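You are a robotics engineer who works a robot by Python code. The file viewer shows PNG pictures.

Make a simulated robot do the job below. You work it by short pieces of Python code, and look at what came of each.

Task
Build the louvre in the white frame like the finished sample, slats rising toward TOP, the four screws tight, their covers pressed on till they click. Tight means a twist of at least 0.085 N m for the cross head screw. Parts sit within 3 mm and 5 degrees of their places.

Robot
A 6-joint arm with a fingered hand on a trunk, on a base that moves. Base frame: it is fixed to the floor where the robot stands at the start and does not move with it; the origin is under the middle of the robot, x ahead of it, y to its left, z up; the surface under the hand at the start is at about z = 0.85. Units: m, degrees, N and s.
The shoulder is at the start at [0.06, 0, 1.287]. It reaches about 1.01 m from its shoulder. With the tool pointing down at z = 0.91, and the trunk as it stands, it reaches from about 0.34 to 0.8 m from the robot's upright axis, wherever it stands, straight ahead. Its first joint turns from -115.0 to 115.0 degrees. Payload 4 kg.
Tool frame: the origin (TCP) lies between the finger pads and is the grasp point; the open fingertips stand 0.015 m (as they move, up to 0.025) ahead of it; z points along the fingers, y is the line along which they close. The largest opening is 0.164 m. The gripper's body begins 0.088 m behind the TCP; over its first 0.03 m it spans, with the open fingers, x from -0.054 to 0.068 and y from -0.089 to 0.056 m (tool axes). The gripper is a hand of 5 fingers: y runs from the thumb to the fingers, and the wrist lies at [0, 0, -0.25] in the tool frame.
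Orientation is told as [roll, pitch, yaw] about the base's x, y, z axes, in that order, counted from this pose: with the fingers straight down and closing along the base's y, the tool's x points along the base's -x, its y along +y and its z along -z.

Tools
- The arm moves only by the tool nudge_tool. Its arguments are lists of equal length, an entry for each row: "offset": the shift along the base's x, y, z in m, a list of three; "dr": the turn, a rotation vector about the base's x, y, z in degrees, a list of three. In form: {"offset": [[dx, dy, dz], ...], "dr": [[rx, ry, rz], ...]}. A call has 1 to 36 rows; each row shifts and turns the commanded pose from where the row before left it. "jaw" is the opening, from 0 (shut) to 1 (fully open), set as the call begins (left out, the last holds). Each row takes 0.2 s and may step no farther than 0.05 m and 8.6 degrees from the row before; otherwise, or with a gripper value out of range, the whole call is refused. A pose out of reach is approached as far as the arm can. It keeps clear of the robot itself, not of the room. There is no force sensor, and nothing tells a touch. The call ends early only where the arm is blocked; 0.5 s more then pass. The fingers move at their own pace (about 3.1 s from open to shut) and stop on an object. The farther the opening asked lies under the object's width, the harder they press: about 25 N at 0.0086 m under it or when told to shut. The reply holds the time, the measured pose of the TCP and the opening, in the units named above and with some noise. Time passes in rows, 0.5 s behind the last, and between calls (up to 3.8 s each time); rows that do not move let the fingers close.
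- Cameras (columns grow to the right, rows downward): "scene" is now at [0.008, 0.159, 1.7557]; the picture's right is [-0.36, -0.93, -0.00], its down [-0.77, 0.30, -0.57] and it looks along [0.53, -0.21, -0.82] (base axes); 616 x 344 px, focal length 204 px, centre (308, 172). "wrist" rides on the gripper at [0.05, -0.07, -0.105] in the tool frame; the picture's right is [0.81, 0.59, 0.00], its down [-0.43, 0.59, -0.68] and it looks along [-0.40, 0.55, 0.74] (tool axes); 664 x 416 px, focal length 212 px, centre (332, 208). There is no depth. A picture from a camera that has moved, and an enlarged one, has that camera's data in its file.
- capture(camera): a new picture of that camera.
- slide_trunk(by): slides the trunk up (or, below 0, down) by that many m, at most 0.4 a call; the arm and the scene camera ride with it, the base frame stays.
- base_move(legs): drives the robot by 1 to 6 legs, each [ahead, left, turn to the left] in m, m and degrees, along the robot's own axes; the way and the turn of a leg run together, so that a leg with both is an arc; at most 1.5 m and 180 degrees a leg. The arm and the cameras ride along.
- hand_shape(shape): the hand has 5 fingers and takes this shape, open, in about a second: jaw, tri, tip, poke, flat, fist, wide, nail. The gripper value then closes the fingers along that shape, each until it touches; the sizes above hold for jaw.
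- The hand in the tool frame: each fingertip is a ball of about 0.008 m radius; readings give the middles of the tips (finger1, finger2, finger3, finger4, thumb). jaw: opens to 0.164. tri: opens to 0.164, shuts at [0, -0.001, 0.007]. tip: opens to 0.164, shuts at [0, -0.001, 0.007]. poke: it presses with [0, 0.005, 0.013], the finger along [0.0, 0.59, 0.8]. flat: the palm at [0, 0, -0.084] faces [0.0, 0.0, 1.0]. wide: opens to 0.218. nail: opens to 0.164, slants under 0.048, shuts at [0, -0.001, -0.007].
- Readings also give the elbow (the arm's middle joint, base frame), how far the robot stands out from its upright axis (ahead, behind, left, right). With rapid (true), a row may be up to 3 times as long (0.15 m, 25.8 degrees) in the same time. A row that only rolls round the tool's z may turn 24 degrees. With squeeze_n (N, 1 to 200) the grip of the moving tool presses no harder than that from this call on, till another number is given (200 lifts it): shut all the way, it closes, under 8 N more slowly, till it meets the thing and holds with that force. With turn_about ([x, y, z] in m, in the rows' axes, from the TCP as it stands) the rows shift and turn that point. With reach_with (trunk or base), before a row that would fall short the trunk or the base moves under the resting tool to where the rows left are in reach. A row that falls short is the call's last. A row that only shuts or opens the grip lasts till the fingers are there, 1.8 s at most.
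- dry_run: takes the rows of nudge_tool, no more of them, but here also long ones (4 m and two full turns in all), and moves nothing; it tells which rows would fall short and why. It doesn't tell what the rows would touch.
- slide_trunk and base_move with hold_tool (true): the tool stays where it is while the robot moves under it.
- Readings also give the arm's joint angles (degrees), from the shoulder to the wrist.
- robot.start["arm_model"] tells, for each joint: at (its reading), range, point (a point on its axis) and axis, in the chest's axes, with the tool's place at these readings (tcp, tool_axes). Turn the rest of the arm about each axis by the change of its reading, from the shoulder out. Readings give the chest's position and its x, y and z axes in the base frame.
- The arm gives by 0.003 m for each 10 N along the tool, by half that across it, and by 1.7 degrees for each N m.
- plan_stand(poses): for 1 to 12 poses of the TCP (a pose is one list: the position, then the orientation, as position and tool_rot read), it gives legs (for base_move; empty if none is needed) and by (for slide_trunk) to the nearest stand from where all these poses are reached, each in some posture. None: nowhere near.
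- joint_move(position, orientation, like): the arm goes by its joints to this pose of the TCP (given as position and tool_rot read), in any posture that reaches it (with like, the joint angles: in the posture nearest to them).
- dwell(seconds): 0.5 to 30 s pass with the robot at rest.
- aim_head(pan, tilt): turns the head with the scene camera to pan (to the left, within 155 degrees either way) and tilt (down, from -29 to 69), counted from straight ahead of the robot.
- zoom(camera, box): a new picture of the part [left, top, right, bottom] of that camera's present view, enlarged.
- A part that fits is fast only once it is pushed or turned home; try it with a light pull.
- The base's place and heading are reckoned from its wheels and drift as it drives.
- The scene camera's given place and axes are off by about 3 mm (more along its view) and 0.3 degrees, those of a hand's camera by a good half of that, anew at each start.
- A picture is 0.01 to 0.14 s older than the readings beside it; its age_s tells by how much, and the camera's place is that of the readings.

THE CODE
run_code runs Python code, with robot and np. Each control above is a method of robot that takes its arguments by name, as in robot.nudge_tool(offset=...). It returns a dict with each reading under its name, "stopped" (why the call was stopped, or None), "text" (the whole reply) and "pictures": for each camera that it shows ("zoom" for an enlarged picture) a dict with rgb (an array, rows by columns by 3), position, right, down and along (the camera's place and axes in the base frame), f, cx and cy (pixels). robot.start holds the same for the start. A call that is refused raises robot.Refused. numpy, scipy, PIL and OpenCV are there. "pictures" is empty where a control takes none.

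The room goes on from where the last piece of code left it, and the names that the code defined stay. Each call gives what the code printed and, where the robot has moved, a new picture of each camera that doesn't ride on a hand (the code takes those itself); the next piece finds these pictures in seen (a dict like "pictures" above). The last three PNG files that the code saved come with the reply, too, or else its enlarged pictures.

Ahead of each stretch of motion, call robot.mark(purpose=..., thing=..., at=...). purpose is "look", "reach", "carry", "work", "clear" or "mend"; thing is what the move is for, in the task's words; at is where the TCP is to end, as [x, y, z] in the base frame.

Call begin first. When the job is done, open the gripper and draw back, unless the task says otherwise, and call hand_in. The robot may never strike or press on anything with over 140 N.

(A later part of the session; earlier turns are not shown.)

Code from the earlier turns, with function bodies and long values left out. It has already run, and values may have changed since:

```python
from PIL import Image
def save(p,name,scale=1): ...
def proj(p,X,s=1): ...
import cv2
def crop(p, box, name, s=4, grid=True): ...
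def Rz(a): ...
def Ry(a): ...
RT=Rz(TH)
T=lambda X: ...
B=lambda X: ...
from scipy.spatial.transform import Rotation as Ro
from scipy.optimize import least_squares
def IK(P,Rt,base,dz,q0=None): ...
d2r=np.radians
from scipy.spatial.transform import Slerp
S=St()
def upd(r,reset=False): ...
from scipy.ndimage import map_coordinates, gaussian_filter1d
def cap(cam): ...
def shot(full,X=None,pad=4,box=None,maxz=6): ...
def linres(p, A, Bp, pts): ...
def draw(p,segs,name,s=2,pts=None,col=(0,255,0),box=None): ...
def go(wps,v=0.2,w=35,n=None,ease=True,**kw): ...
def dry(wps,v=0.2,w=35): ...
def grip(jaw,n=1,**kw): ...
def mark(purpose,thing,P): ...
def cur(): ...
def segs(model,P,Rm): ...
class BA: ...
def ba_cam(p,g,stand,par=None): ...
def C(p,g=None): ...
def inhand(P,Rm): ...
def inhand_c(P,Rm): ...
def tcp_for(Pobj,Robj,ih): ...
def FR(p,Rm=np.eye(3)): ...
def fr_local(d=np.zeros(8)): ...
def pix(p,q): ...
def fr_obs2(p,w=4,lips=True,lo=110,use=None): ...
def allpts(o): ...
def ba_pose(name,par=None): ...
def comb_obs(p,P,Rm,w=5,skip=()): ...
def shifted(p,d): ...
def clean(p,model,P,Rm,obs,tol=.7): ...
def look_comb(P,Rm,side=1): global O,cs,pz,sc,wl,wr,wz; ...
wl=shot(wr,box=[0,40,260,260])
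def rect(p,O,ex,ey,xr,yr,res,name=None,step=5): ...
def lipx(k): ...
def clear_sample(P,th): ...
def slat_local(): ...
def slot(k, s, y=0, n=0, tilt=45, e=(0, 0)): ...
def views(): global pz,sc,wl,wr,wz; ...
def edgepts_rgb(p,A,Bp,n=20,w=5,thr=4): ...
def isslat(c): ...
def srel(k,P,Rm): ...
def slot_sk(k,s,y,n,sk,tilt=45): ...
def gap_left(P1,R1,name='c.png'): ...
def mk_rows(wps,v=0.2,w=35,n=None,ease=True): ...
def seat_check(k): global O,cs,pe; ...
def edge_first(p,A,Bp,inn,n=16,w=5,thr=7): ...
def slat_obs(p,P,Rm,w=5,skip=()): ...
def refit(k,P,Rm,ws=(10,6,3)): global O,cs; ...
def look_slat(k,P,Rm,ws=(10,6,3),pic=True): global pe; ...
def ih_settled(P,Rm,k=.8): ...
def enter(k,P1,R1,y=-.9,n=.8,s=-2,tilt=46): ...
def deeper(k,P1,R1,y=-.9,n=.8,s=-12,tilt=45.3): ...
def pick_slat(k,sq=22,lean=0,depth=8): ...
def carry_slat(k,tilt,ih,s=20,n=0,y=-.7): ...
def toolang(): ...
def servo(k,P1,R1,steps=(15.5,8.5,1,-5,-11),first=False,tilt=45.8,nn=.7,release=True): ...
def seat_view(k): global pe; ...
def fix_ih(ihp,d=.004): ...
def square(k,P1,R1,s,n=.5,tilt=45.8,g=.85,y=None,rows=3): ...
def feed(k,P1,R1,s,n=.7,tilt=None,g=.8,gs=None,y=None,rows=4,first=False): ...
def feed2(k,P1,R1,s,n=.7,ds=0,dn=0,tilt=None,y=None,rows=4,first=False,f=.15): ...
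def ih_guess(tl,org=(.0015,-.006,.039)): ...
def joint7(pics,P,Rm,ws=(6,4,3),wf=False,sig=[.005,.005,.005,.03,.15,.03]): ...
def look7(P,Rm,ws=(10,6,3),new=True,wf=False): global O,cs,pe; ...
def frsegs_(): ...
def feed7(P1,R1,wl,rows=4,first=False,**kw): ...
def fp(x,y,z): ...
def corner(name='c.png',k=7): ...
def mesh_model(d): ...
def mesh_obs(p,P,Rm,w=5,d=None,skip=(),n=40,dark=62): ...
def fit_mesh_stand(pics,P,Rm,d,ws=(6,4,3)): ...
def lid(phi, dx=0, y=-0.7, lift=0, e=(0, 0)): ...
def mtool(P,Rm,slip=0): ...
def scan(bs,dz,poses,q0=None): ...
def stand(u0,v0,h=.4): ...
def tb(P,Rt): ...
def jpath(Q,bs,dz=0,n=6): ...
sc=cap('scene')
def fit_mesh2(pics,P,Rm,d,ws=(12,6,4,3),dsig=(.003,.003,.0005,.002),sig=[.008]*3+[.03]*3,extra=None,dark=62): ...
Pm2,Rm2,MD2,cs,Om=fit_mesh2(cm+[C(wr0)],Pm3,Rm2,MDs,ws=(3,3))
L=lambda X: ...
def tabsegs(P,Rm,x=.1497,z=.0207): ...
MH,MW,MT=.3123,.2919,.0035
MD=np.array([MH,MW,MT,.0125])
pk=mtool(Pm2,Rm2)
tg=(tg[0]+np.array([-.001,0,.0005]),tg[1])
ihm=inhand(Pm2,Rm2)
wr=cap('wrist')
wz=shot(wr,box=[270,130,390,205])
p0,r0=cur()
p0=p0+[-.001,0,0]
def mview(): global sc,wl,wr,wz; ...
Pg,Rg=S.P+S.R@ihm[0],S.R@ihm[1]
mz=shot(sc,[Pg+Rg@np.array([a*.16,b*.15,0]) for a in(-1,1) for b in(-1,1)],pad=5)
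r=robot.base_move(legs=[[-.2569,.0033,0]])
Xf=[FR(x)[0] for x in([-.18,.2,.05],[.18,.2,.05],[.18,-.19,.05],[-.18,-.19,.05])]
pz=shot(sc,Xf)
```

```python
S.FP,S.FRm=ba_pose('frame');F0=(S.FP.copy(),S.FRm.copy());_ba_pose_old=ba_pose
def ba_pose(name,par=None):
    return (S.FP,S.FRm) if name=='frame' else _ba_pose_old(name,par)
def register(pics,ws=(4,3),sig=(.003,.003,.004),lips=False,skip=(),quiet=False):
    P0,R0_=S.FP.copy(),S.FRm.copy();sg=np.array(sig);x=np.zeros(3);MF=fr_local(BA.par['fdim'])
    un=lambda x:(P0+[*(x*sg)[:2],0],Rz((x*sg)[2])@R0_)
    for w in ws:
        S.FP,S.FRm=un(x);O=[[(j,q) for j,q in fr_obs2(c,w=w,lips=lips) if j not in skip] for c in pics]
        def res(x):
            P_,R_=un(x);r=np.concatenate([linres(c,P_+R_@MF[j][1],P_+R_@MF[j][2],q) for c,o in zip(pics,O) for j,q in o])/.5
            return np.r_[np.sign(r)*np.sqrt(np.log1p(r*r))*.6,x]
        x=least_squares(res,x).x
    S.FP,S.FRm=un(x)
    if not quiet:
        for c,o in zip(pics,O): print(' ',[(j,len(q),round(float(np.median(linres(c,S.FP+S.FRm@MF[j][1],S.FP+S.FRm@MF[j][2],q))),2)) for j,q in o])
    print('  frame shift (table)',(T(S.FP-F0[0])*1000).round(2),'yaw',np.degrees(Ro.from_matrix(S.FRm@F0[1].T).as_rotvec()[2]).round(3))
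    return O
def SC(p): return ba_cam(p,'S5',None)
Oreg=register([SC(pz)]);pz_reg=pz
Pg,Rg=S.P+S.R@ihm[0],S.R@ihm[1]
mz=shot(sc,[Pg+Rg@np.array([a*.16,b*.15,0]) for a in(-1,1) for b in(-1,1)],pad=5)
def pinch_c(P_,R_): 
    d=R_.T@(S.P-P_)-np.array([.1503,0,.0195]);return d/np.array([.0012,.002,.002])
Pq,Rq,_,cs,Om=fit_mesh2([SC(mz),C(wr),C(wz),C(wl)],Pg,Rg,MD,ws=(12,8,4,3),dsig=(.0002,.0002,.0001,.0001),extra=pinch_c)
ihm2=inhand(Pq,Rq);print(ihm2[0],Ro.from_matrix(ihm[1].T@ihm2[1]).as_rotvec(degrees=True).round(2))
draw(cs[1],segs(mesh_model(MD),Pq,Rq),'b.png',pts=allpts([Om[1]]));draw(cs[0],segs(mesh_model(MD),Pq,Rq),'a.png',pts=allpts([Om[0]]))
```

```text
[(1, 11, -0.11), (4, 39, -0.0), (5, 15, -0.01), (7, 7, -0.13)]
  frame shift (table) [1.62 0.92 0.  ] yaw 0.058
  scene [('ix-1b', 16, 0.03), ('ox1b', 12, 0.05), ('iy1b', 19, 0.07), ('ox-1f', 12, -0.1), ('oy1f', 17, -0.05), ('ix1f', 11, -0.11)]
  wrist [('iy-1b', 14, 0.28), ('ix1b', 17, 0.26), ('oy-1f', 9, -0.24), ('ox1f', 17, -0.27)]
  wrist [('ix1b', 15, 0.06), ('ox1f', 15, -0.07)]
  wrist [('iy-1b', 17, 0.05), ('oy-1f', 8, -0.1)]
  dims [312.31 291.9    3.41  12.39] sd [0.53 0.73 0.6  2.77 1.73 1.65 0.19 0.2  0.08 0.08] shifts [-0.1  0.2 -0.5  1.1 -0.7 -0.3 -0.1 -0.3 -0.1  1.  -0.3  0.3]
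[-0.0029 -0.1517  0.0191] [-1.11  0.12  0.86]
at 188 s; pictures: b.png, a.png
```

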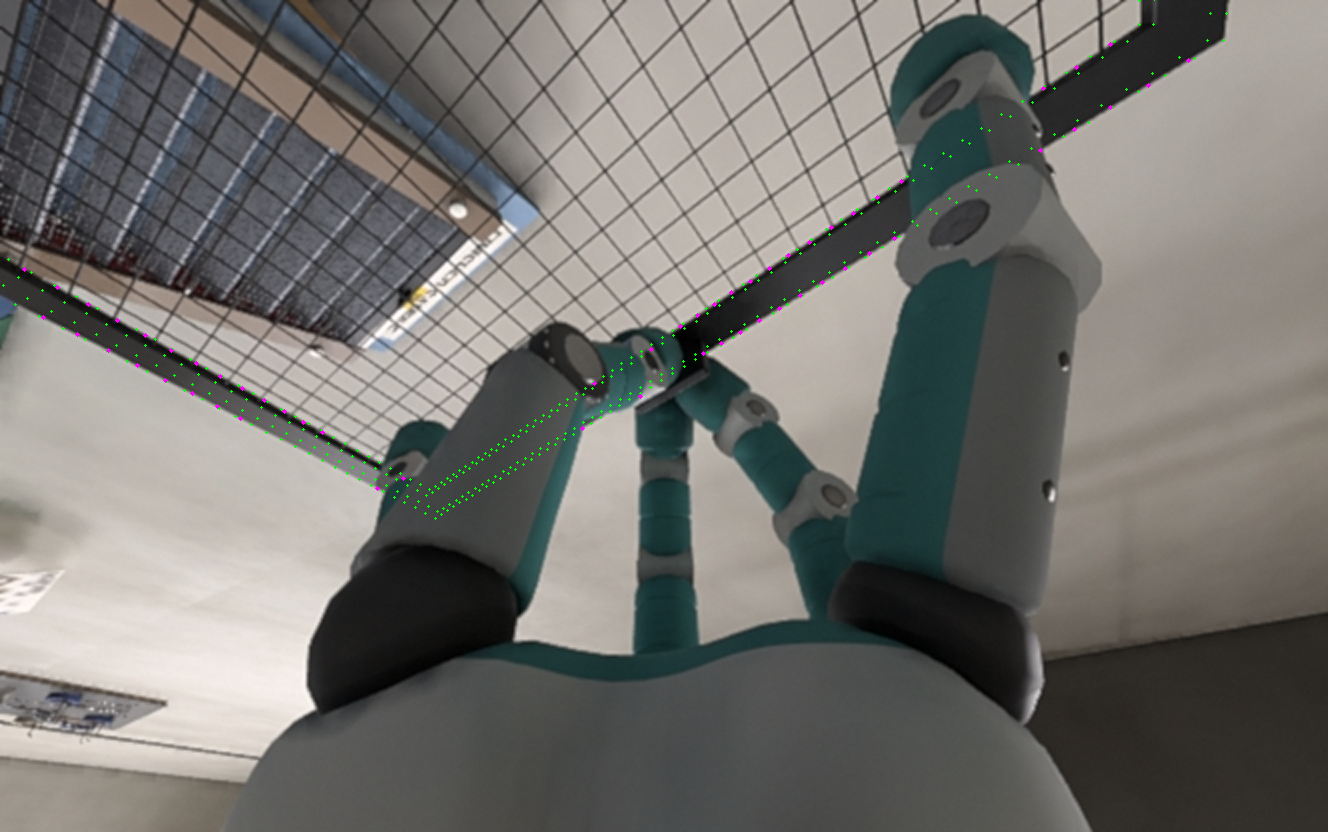

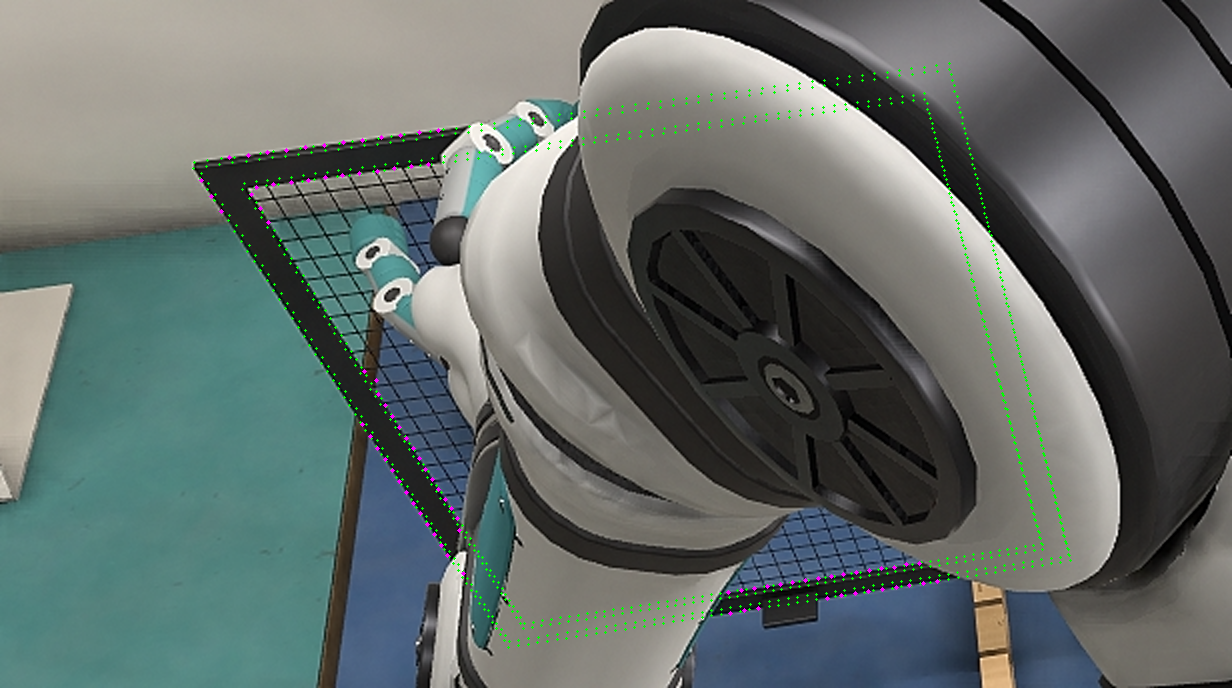

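```python
def lid(phi,dx=0,y=-.3,lift=0,e=(0,0)):
    f=d2r(phi);Rl=Rz(d2r(e[1]))@Ry(-f)@Rz(d2r(e[0]));h=np.array([-157.1+dx+MT*1000*np.sin(f),y,42.2+lift])/1000
    return FR(h+Rl@np.array([MH/2,0,0]),Rl)
def mrel(P,Rm):
    PF,RF=ba_pose('frame');L=lambda x:RF.T@(P+Rm@np.array(x)-PF)*1000;Rr=RF.T@Rm
    a,b,c,d=L([-MH/2,MW/2,0]),L([-MH/2,-MW/2,0]),L([MH/2,MW/2,0]),L([MH/2,-MW/2,0]);phi=np.degrees(np.arctan2(Rr[2,0],Rr[0,0]))
    print('  phi %.1f  near-left'%phi,a.round(1),'near-right',b.round(1),'far-left',c.round(1),'far-right',d.round(1));return phi,a,b,c,d
tg=tcp_for(*lid(74,dx=3,lift=20),ihm2);p0,r0=cur();print(p0,tg[0])
bs1=(-.0619,-.0277,.7);print(IK(B(tg[0]),RT@tg[1],bs1,0,[10,14,0,140,0,-50,0]))
sl=Slerp([0,1],Ro.from_matrix([r0,tg[1]]))
W_=[([p0[0]-.02,.6*p0[1]+.4*tg[0][1],p0[2]],sl(.35).as_matrix()),([tg[0][0]+.002,tg[0][1]+.04,tg[0][2]+.015],sl(.9).as_matrix()),tg]
dry(W_,v=.14)
```

```text
[0.588  0.3156 1.2506] [ 0.5458 -0.0333  1.2138]
(np.float64(3.0835843144475316e-09), array([ 11.9702,   9.0931,   0.    , 145.3682,  -3.2454, -48.6651,   2.4804]))
16 every row is in reach
fingertips at the last pose, as now bent (base frame): [[0.542, -0.035, 1.187], [0.54, -0.119, 1.22], [0.537, -0.132, 1.221], [0.515, -0.21, 1.184], [0.535, -0.124, 1.206]]
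at 188 s; pictures: scene
```

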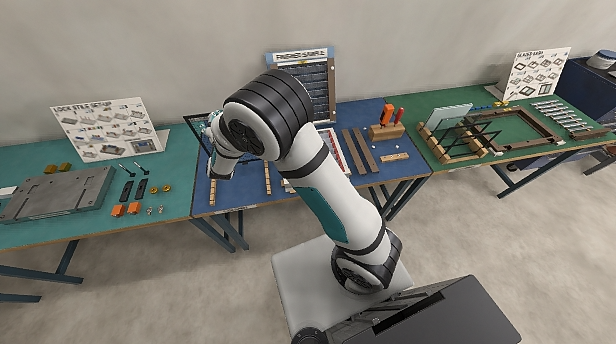

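```python
mark('carry','mesh into the frame',tg[0]);go(W_,v=.14)
def look_mesh(ih,ws=(12,8,4,3),reg=False):
    global cs,Om,mz,pl,pz
    mview();Pg,Rg=S.P+S.R@ih[0],S.R@ih[1]
    mz=shot(sc,[Pg+Rg@np.array([a*.16,b*.15,0]) for a in(-1,1) for b in(-1,1)],pad=5)
    pl=shot(sc,[fp(-150,147,44)],pad=1);pz=shot(sc,Xf)
    if reg: register([SC(pz),SC(pl)])
    Pq,Rq,_,cs,Om=fit_mesh2([SC(mz),SC(pl),C(wr),C(wz),C(wl)],Pg,Rg,MD,ws=ws,dsig=(.0002,.0002,.0001,.0001),extra=pinch_c)
    ih2=inhand(Pq,Rq);print('  in hand',ih2[0],Ro.from_matrix(ihm[1].T@ih2[1]).as_rotvec(degrees=True).round(2),'tool',toolang());S.mr=mrel(Pq,Rq)
    draw(cs[0],segs(mesh_model(MD)[8:],Pq,Rq)+frsegs_(),'a.png',pts=allpts([Om[0]]));draw(cs[2],segs(mesh_model(MD),Pq,Rq),'b.png',pts=allpts([Om[2]]))
    q=proj(cs[1],fp(-150,147,44)).astype(int);crop(cs[1],(q[0]-45,q[1]-50,q[0]+65,q[1]+30),'c.png',8,grid=False)
    return Pq,Rq
Pq,Rq=look_mesh(ihm2)
```

```text
t 192.2 stopped None | TCP(table) [ 0.5447 -0.0349  1.2145] cmd-meas mm [ 1.1  1.6 -0.7] rot err [ 0.08  0.19 -0.22] w 0.0052 q [ 12.   8.   0. 146.  -4. -49.   2.] chest z 1.2864
  scene [('iy-1b', 6, -0.72), ('ox1b', 19, 2.21), ('oy-1f', 5, -1.73), ('oy1f', 10, -0.08), ('ix1f', 25, -0.12), ('iy1f', 35, 0.02)]
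  scene [('iy1f', 16, 0.05)]
  wrist [('iy-1b', 4, -4.19), ('ix1b', 20, 0.27), ('ox1f', 19, -0.18)]
  wrist [('ix1b', 16, -0.03), ('ox1f', 16, 0.06)]
  wrist []
  dims [312.3  291.83   3.49  12.51] sd [ 0.52  0.68  1.6   3.19 10.64  1.2   0.2   0.19  0.09  0.08] shifts [-0.4 -0.2 -0.3  0.2 -0.6 -0.4  0.  -0.2 -0.1  0.6 -0.  -0. ]
  in hand [-0.0014 -0.15    0.0232] [-2.07 -1.44  1.05] tool -74.4
  phi 75.7  near-left [-140.6  144.4   60.9] near-right [-144.  -147.4   63.5] far-left [-63.7 146.1 363.6] far-right [ -67.1 -145.7  366.1]
at 192 s; pictures: scene, a.png, b.png, c.png
```

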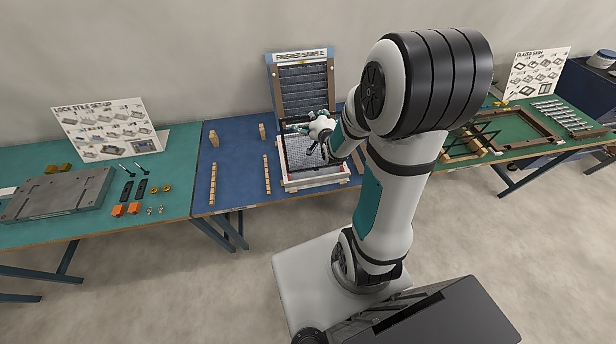

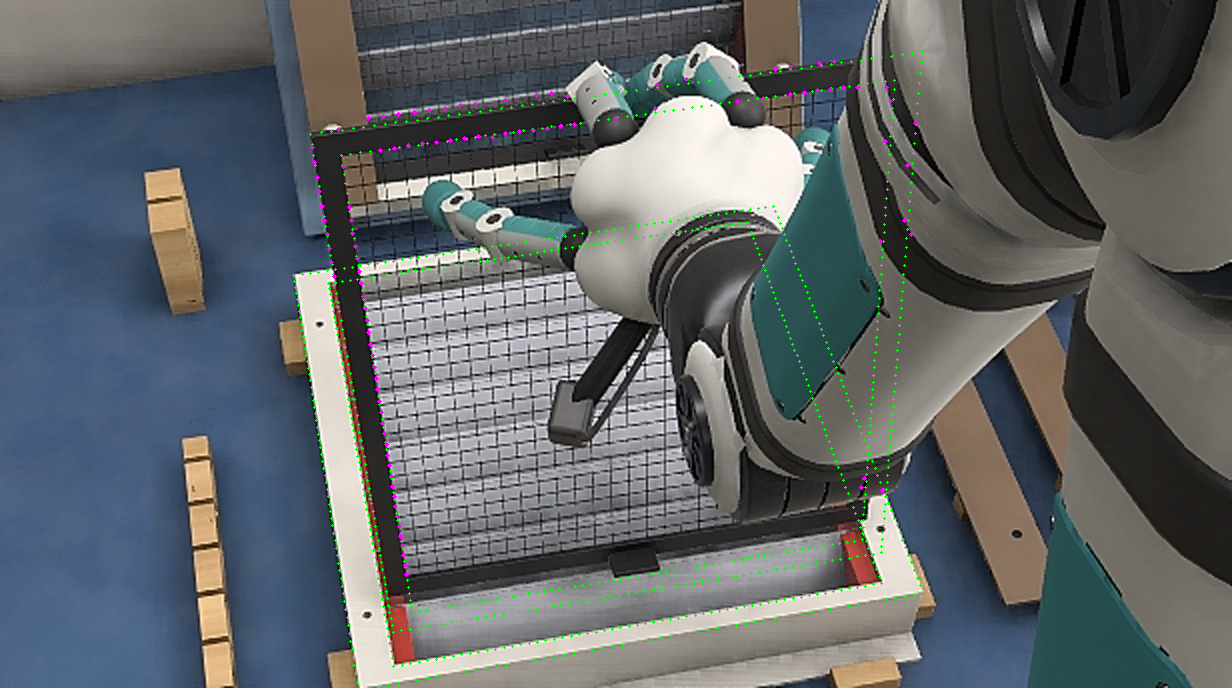

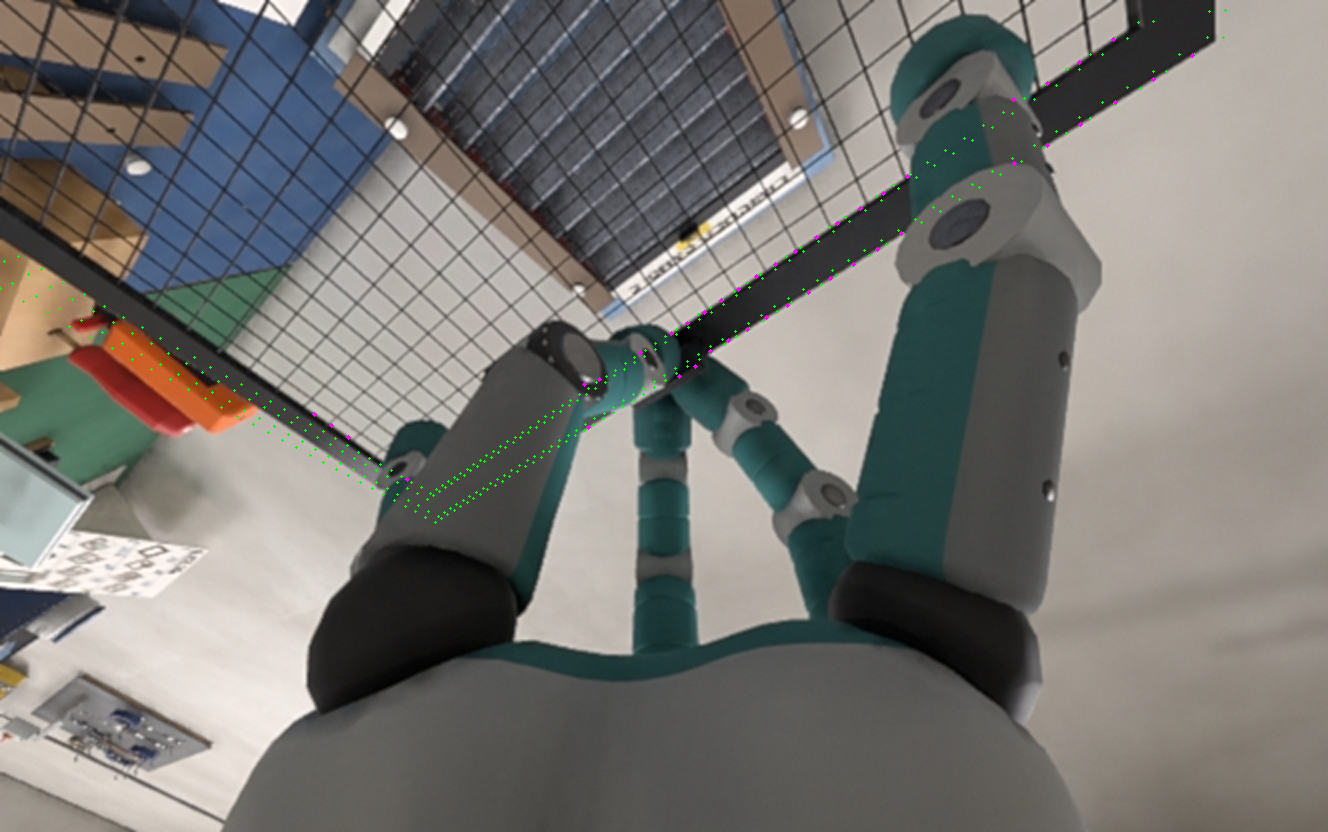

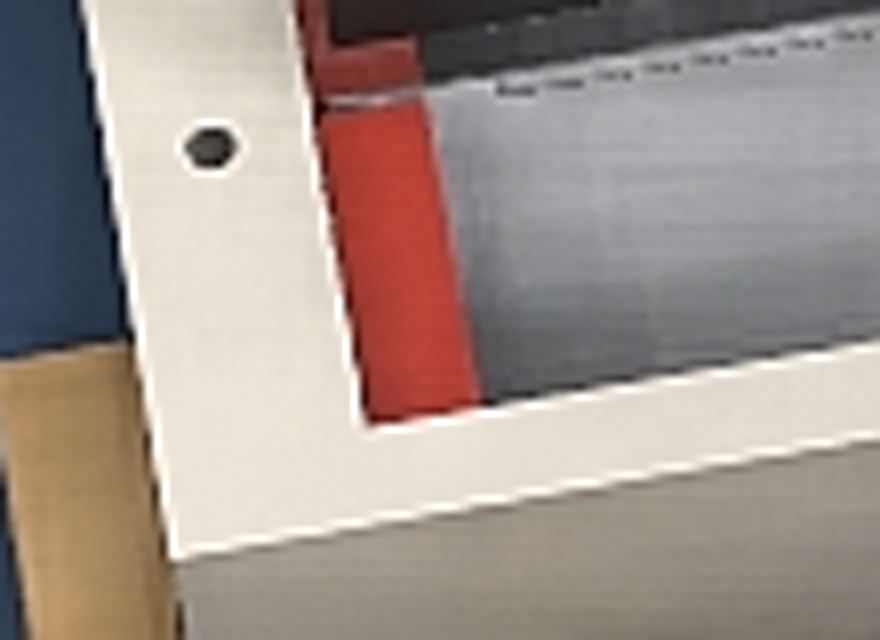

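```python
def sag(ih,a):
    # turn the mesh about the pinch by a degrees (about its y)
    pv=np.array([.1503,0,.0135]);R2=ih[1]@Ry(d2r(a));return (ih[0]+ih[1]@pv-R2@pv,R2)
def best_sag(ih,pics,rng):
    sc_=[]
    for a in rng:
        i2=sag(ih,a);Pg,Rg=S.P+S.R@i2[0],S.R@i2[1];tot=0
        for c in pics:
            t=np.linspace(-.14,.14,40);X=np.r_[np.c_[t*0-MH/2+.006,t,t*0+MT],np.c_[t,t*0+MW/2-.006,t*0+MT],np.c_[t,t*0-MW/2+.006,t*0+MT]]@Rg.T+Pg
            q=proj(c,X);H,W=c['rgb'].shape[:2];ok=((X-c['position'])@c['along']>.01)&(q[:,0]>1)&(q[:,0]<W-1)&(q[:,1]>1)&(q[:,1]<H-1)
            tot+=(pix(c,q[ok]).max(1)<70).sum()
        sc_.append(tot)
    sc_=gaussian_filter1d(np.array(sc_,float),1.5);return rng[np.argmax(sc_)]
def look_mesh(ih,ws=(6,4,3),reg=False,new=True,rng=np.arange(-12,12.1,.25),at=(-150,147,44)):
    global cs,Om,mz,pl,pz
    Pg,Rg=S.P+S.R@ih[0],S.R@ih[1]
    if new:
        mview();mz=shot(sc,[Pg+Rg@np.array([a*.16,b*.15,0]) for a in(-1,1) for b in(-1,1)],pad=5)
        pl=shot(sc,[fp(-120,20,44)],pad=1);pz=shot(sc,Xf)
    if reg: register([SC(pz),SC(pl)])
    a=best_sag(ih,[SC(mz),C(wr)],rng);ih=sag(ih,a);Pg,Rg=S.P+S.R@ih[0],S.R@ih[1]
    Pq,Rq,_,cs,Om=fit_mesh2([SC(mz),SC(pl),C(wr),C(wz),C(wl)],Pg,Rg,MD,ws=ws,dsig=(.0002,.0002,.0001,.0001),extra=pinch_c)
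    ih2=inhand(Pq,Rq);print('  sag',a,'in hand',ih2[0],Ro.from_matrix(ihm[1].T@ih2[1]).as_rotvec(degrees=True).round(2),'tool',toolang(),'pinch',(Rq.T@(S.P+S.R[:,2]*.006-Pq)*1000).round(1));S.mr=mrel(Pq,Rq)
    draw(cs[1],segs(mesh_model(MD)[8:],Pq,Rq)+frsegs_(),'a.png',pts=allpts([Om[1]]));draw(cs[2],segs(mesh_model(MD),Pq,Rq),'b.png',pts=allpts([Om[2]]))
    out=[]
    for sy in(1,-1):
        q=proj(cs[1],fp(at[0],sy*at[1],at[2])).astype(int);x0=int(np.clip(q[0]-35,0,616-70));y0=int(np.clip(q[1]-55,0,344-80))
        out.append(cv2.resize(cs[1]['rgb'][y0:y0+80,x0:x0+70],None,fx=9,fy=9,interpolation=cv2.INTER_CUBIC))
    Image.fromarray(np.hstack(out)).save('c.png')
    return Pq,Rq
def pinch_c(P_,R_): 
    d=R_.T@(S.P+S.R[:,2]*.006-P_)-np.array([.1503,0,.0135]);return d/np.array([.0015,.002,.003])
Pq,Rq=look_mesh(ihm2,reg=True)
```

```text
[(1, 21, 0.76), (3, 44, 0.1), (4, 7, -0.55), (5, 20, -0.13), (6, 38, -0.01), (7, 50, -0.05)]
  [(3, 45, 0.09), (4, 7, -0.59), (6, 33, -0.09), (7, 50, -0.1)]
  frame shift (table) [1.76 0.38 0.  ] yaw 0.058
  scene [('ix-1b', 40, 0.02), ('iy-1b', 8, 0.44), ('ox1b', 16, 1.84), ('ox-1f', 18, -0.01), ('oy-1f', 7, -0.1), ('oy1f', 11, -0.17), ('ix1f', 25, -0.17), ('iy1f', 37, 0.06)]
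  scene [('ix-1b', 39, -0.03), ('ox-1f', 33, 0.04), ('oy1f', 17, -0.18), ('iy1f', 24, 0.13)]
  wrist [('iy-1b', 12, 0.24), ('ix1b', 16, 0.33), ('oy-1f', 5, -0.35), ('ox1f', 17, -0.29)]
  wrist [('ix1b', 15, 0.09), ('ox1f', 14, -0.17)]
  wrist [('iy-1b', 13, -0.02)]
  dims [312.29 291.9    3.42  12.42] sd [0.52 0.64 0.63 1.55 1.47 1.07 0.2  0.19 0.09 0.07] shifts [-0.2 -0.1 -0.4  0.3  0.4 -1.   0.1 -0.3 -0.1  0.7  0.   0.1]
  sag -6.75 in hand [-0.0023 -0.1487  0.0376] [-2.07 -7.13  1.21] tool -74.4 pinch [151.4  -1.3  13.1]
  phi 81.4  near-left [-111.2  144.    55.1] near-right [-114.8 -147.9   58. ] far-left [-64.6 146.5 363.9] far-right [ -68.3 -145.4  366.8]
at 192 s; pictures: a.png, b.png, c.png
```

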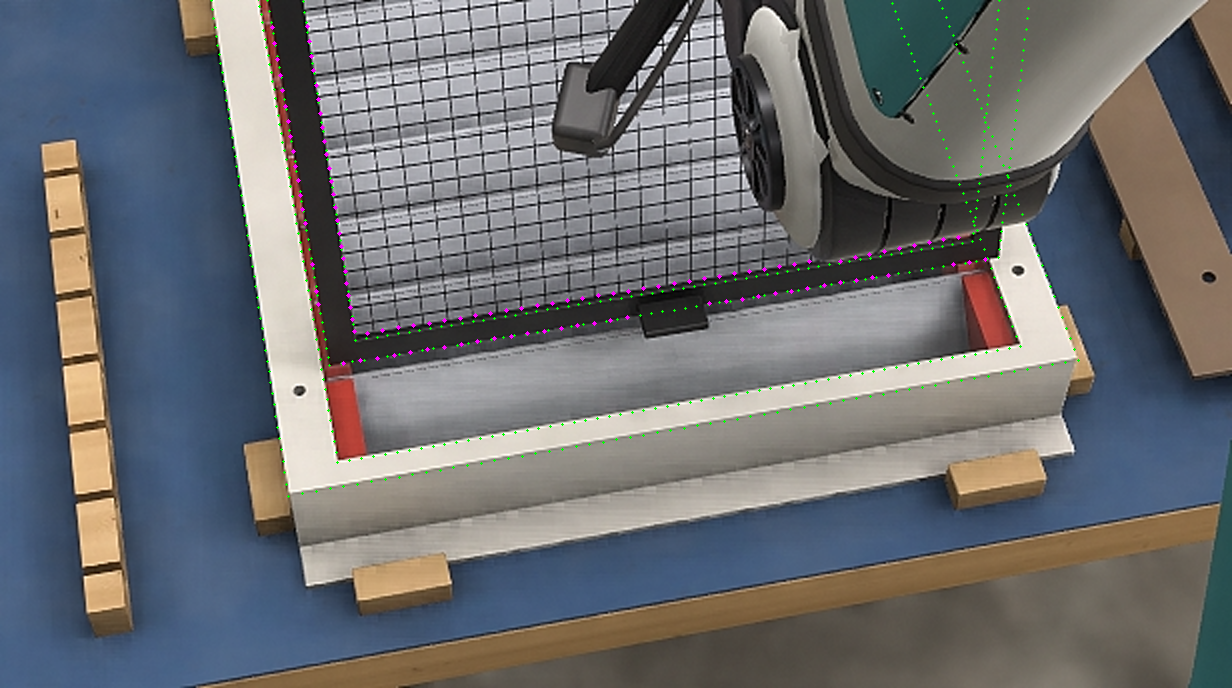

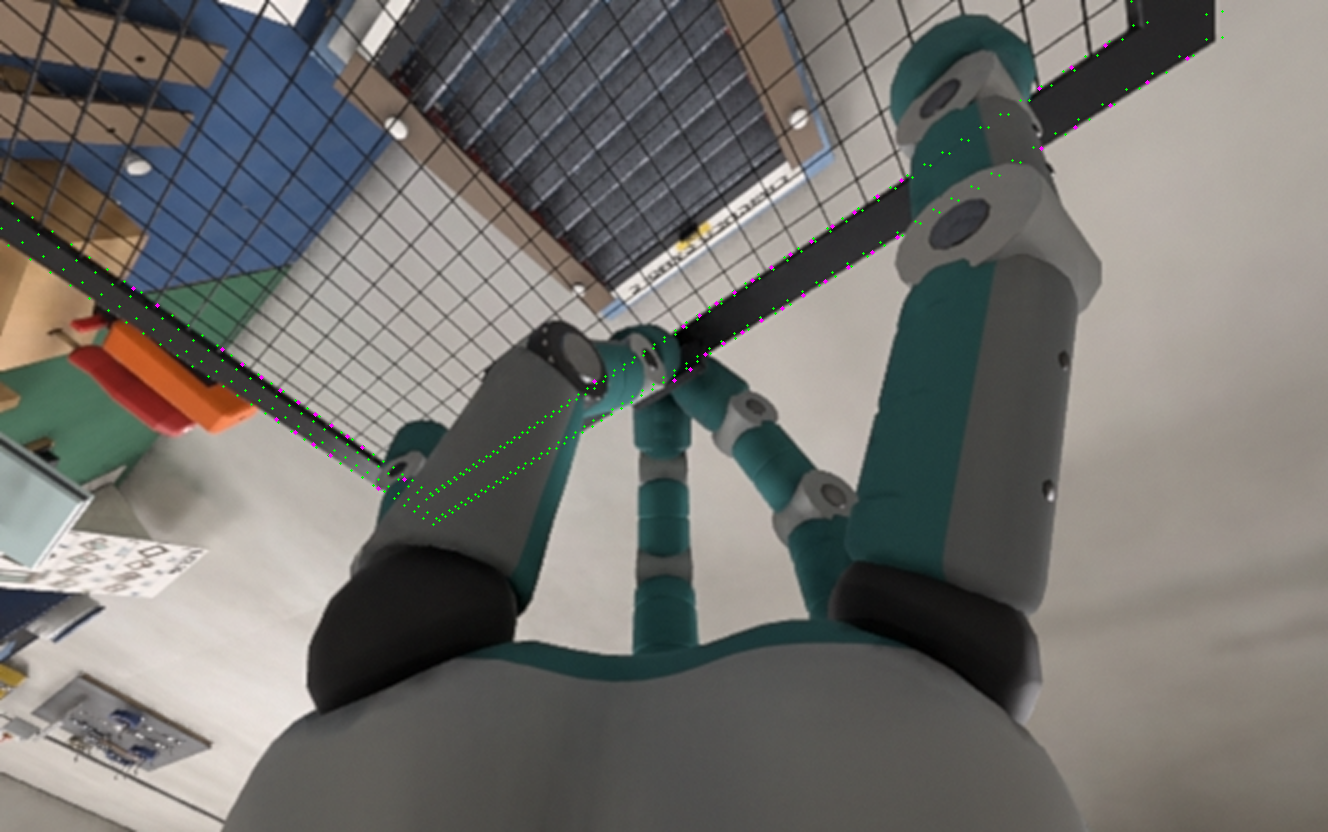

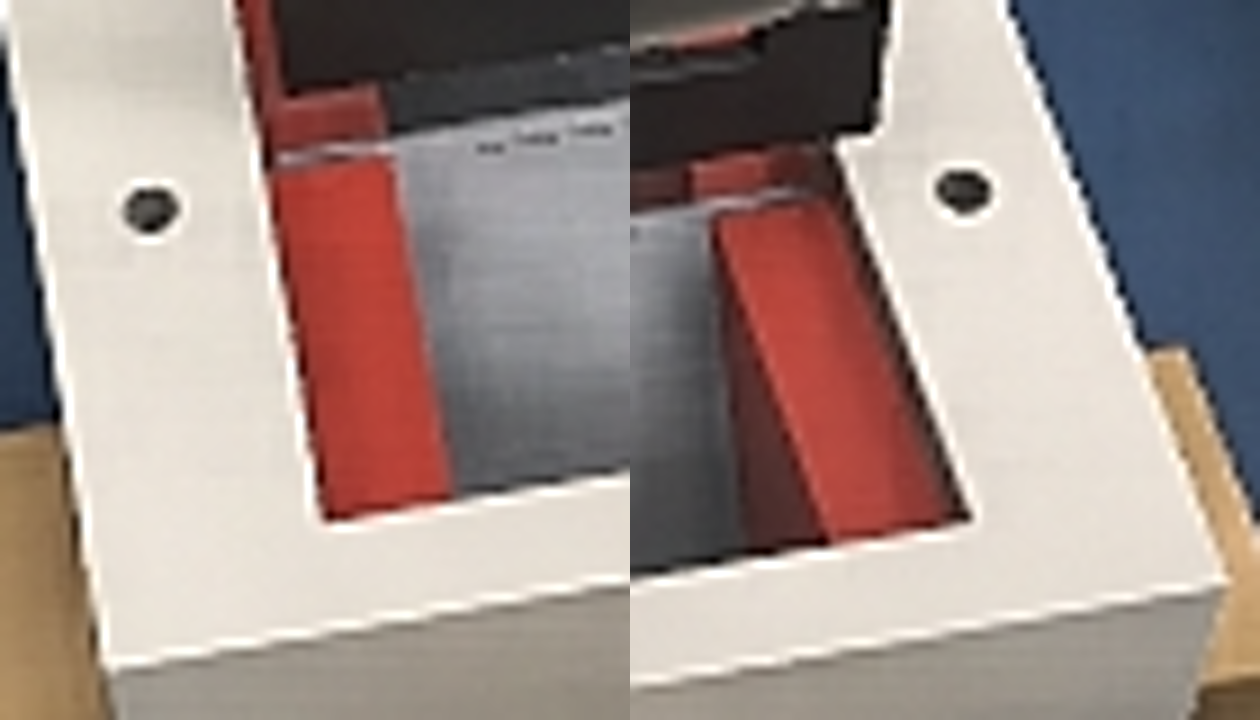

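```python
ihq=inhand_c(Pq,Rq);ih3=sag(ihq,-6.4)
tg=tcp_for(*lid(77.6,dx=7,lift=10),ih3);print(tg[0],np.degrees(np.arcsin(-tg[1][2,2])),IK(B(tg[0]),RT@tg[1],bs1,0,[10,14,0,140,0,-50,0]))
dry([tg],v=.03,w=8)
```

```text
[ 0.5328 -0.0343  1.2073] 26.006600588915585 (np.float64(7.533104382926621e-11), array([ 12.8431,   3.074 ,   0.    , 144.6105,  -7.5623, -31.7993,   6.4892]))
8 every row is in reach
fingertips at the last pose, as now bent (base frame): [[0.524, -0.032, 1.183], [0.526, -0.117, 1.212], [0.524, -0.13, 1.213], [0.497, -0.208, 1.177], [0.52, -0.122, 1.198]]
at 192 s; pictures: scene
```

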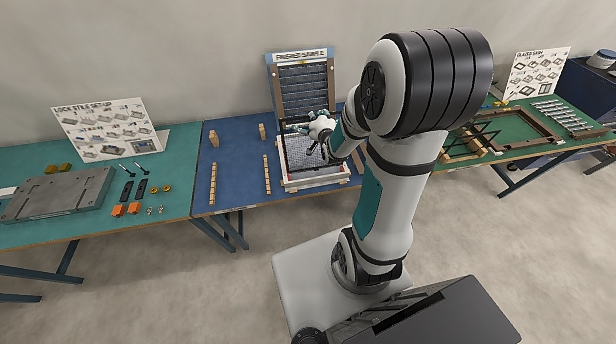

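```python
go([tg],v=.03,w=8);Pq,Rq=look_mesh(ih3,rng=np.arange(-6,6.1,.25))
```

```text
t 194.1 stopped None | TCP(table) [ 0.5307 -0.0355  1.2078] cmd-meas mm [ 2.1  1.3 -0.5] rot err [-0.22  0.02  0.21] w 0.0052 q [ 12.   2.   0. 145.  -8. -32.   7.] chest z 1.2864
  scene [('ix-1b', 40, 0.11), ('iy-1b', 15, -0.05), ('ox1b', 23, -2.12), ('oy1b', 9, -0.2), ('ox-1f', 37, -0.12), ('oy-1f', 19, -0.06), ('ix1f', 19, 0.09), ('iy1f', 38, 0.02)]
  scene [('ix-1b', 40, 0.07), ('iy-1b', 16, 0.02), ('oy1b', 24, -0.18), ('ox-1f', 36, -0.07), ('oy-1f', 15, 0.06), ('iy1f', 29, 0.13)]
  wrist [('iy-1b', 12, 0.31), ('ix1b', 17, 0.32), ('oy-1f', 9, -0.26), ('ox1f', 18, -0.26)]
  wrist [('ix1b', 15, 0.19), ('ox1f', 17, -0.11)]
  wrist [('iy-1b', 10, 0.23), ('oy-1f', 9, -0.16)]
  dims [312.3  291.92   3.43  12.45] sd [0.49 0.62 0.61 1.52 1.54 0.96 0.19 0.17 0.08 0.06] shifts [-0.1 -0.2 -0.5  0.9 -0.3 -0.1  0.1 -0.3 -0.   0.7  0.2  0.1]
  sag 3.5 in hand [-0.0045 -0.1466  0.0439] [-1.71 -9.43  2.  ] tool -64.0 pinch [150.9  -1.1  13.6]
  phi 73.3  near-left [-170.   143.9   56.1] near-right [-169.1 -148.    57.7] far-left [-80.4 145.8 355.3] far-right [ -79.6 -146.1  356.9]
at 194 s; pictures: scene, a.png, b.png, c.png
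```

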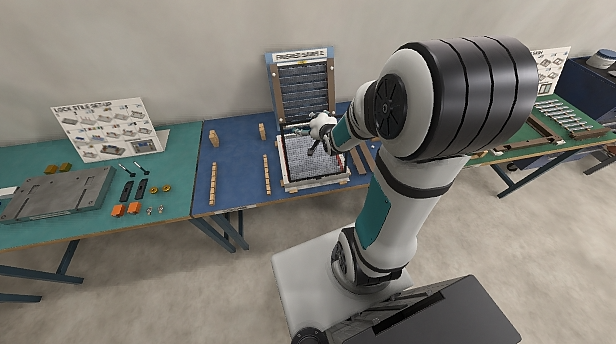

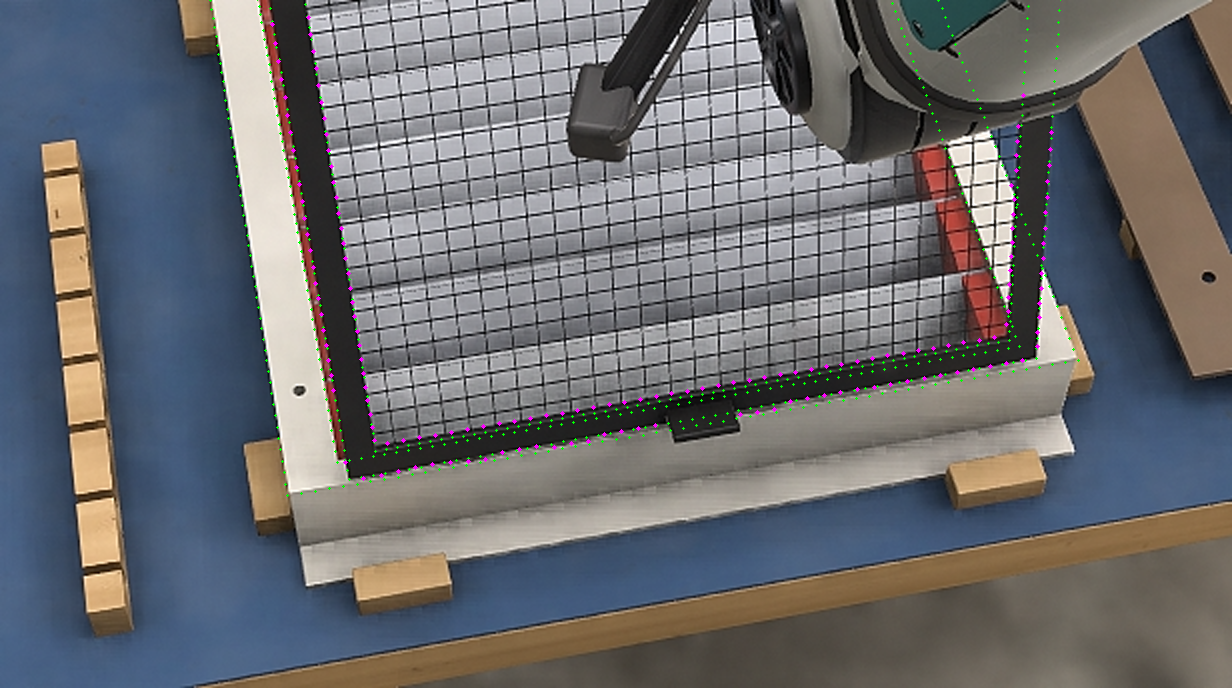

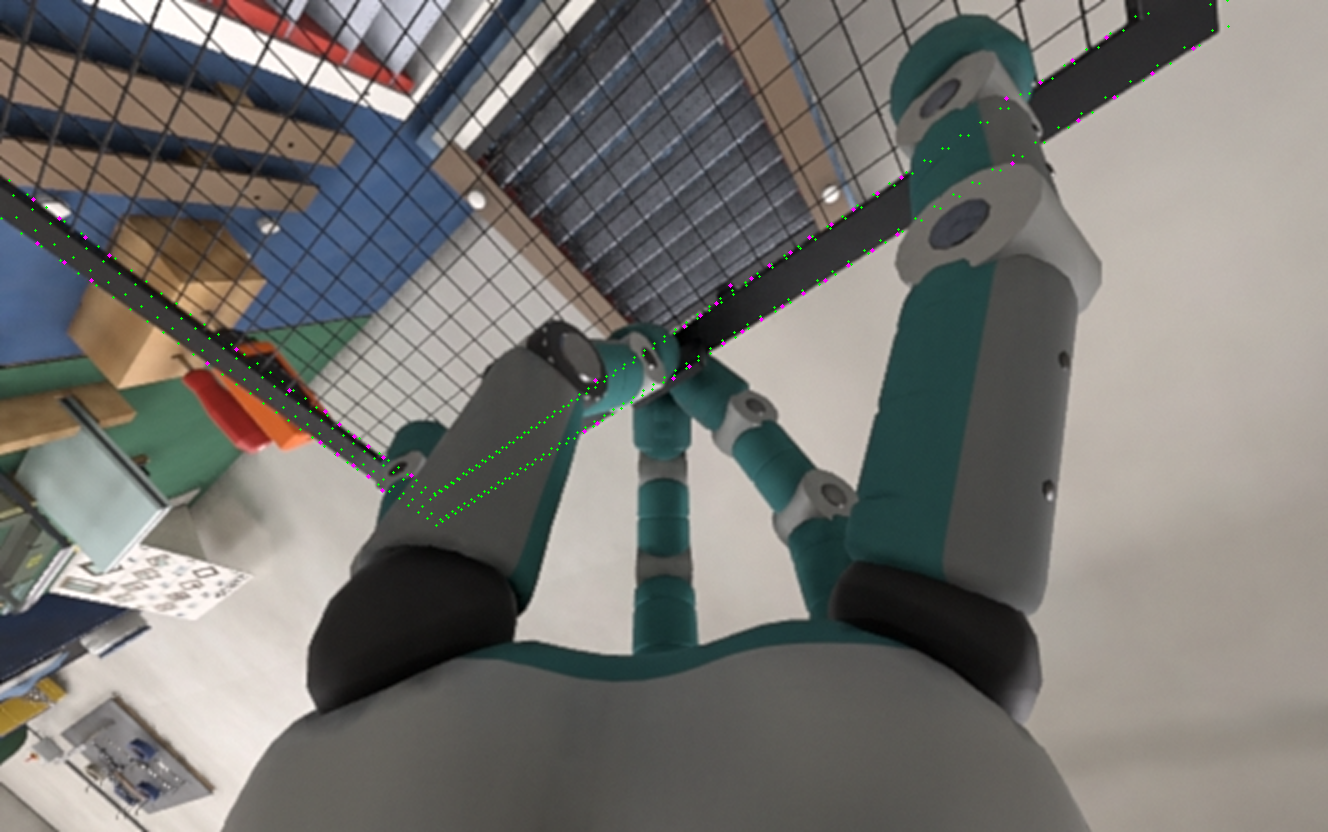

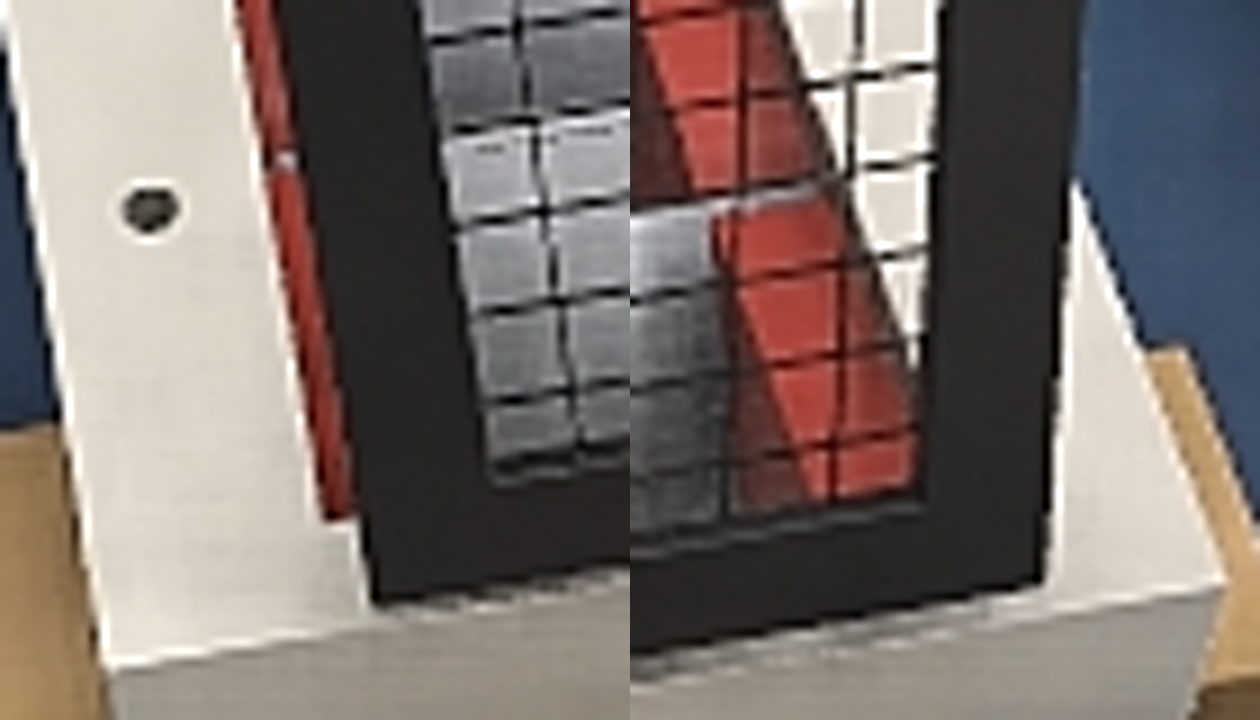

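```python
ih4=inhand(Pq,Rq);p0,r0=cur();RFt=RT.T@S.FRm
d=RFt@np.array([21.5,1.6,-8])/1000
go([(p0+d*[.65,.65,.3],r0),(p0+d,r0)],n=5);Pq,Rq=look_mesh(ih4,rng=np.arange(-4,4.1,.25))
```

```text
t 195.5 stopped None | TCP(table) [ 0.5538 -0.0332  1.2004] cmd-meas mm [ 0.6  0.4 -1.1] rot err [-0.22  0.02  0.21] w 0.0051 q [ 12.   6.   0. 142.  -7. -32.   6.] chest z 1.2864
  scene [('ix-1b', 40, 0.08), ('iy-1b', 19, 0.0), ('ox1b', 20, -2.03), ('oy1b', 40, -0.06), ('ox-1f', 37, -0.0), ('oy-1f', 20, -0.09), ('ix1f', 13, -0.11), ('iy1f', 38, 0.13)]
  scene [('ix-1b', 40, 0.0), ('iy-1b', 16, 0.02), ('oy1b', 27, -0.31), ('ox-1f', 36, -0.04), ('oy-1f', 17, -0.08), ('iy1f', 27, 0.18)]
  wrist [('iy-1b', 13, 0.25), ('ix1b', 13, 0.29), ('oy-1f', 6, -0.35), ('ox1f', 18, -0.25)]
  wrist [('ix1b', 14, 0.11), ('ox1f', 17, -0.14)]
  wrist [('iy-1b', 13, 0.03), ('oy-1f', 6, -0.36)]
  dims [312.22 291.89   3.41  12.48] sd [0.5  0.63 0.61 1.52 1.62 0.96 0.19 0.17 0.09 0.06] shifts [-0.1 -0.6 -0.4 -0.2  1.   0.   0.1 -0.3 -0.2  0.8  0.3  0.1]
  sag -0.5 in hand [-0.0045 -0.1475  0.0421] [-1.42 -9.41  1.63] tool -64.0 pinch [151.5   0.1  11.8]
  phi 73.3  near-left [-149.3  147.4   49.8] near-right [-147.8 -144.5   49.1] far-left [-59.7 147.1 348.9] far-right [ -58.2 -144.8  348.3]
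at 196 s; pictures: scene, a.png, b.png, c.png
```

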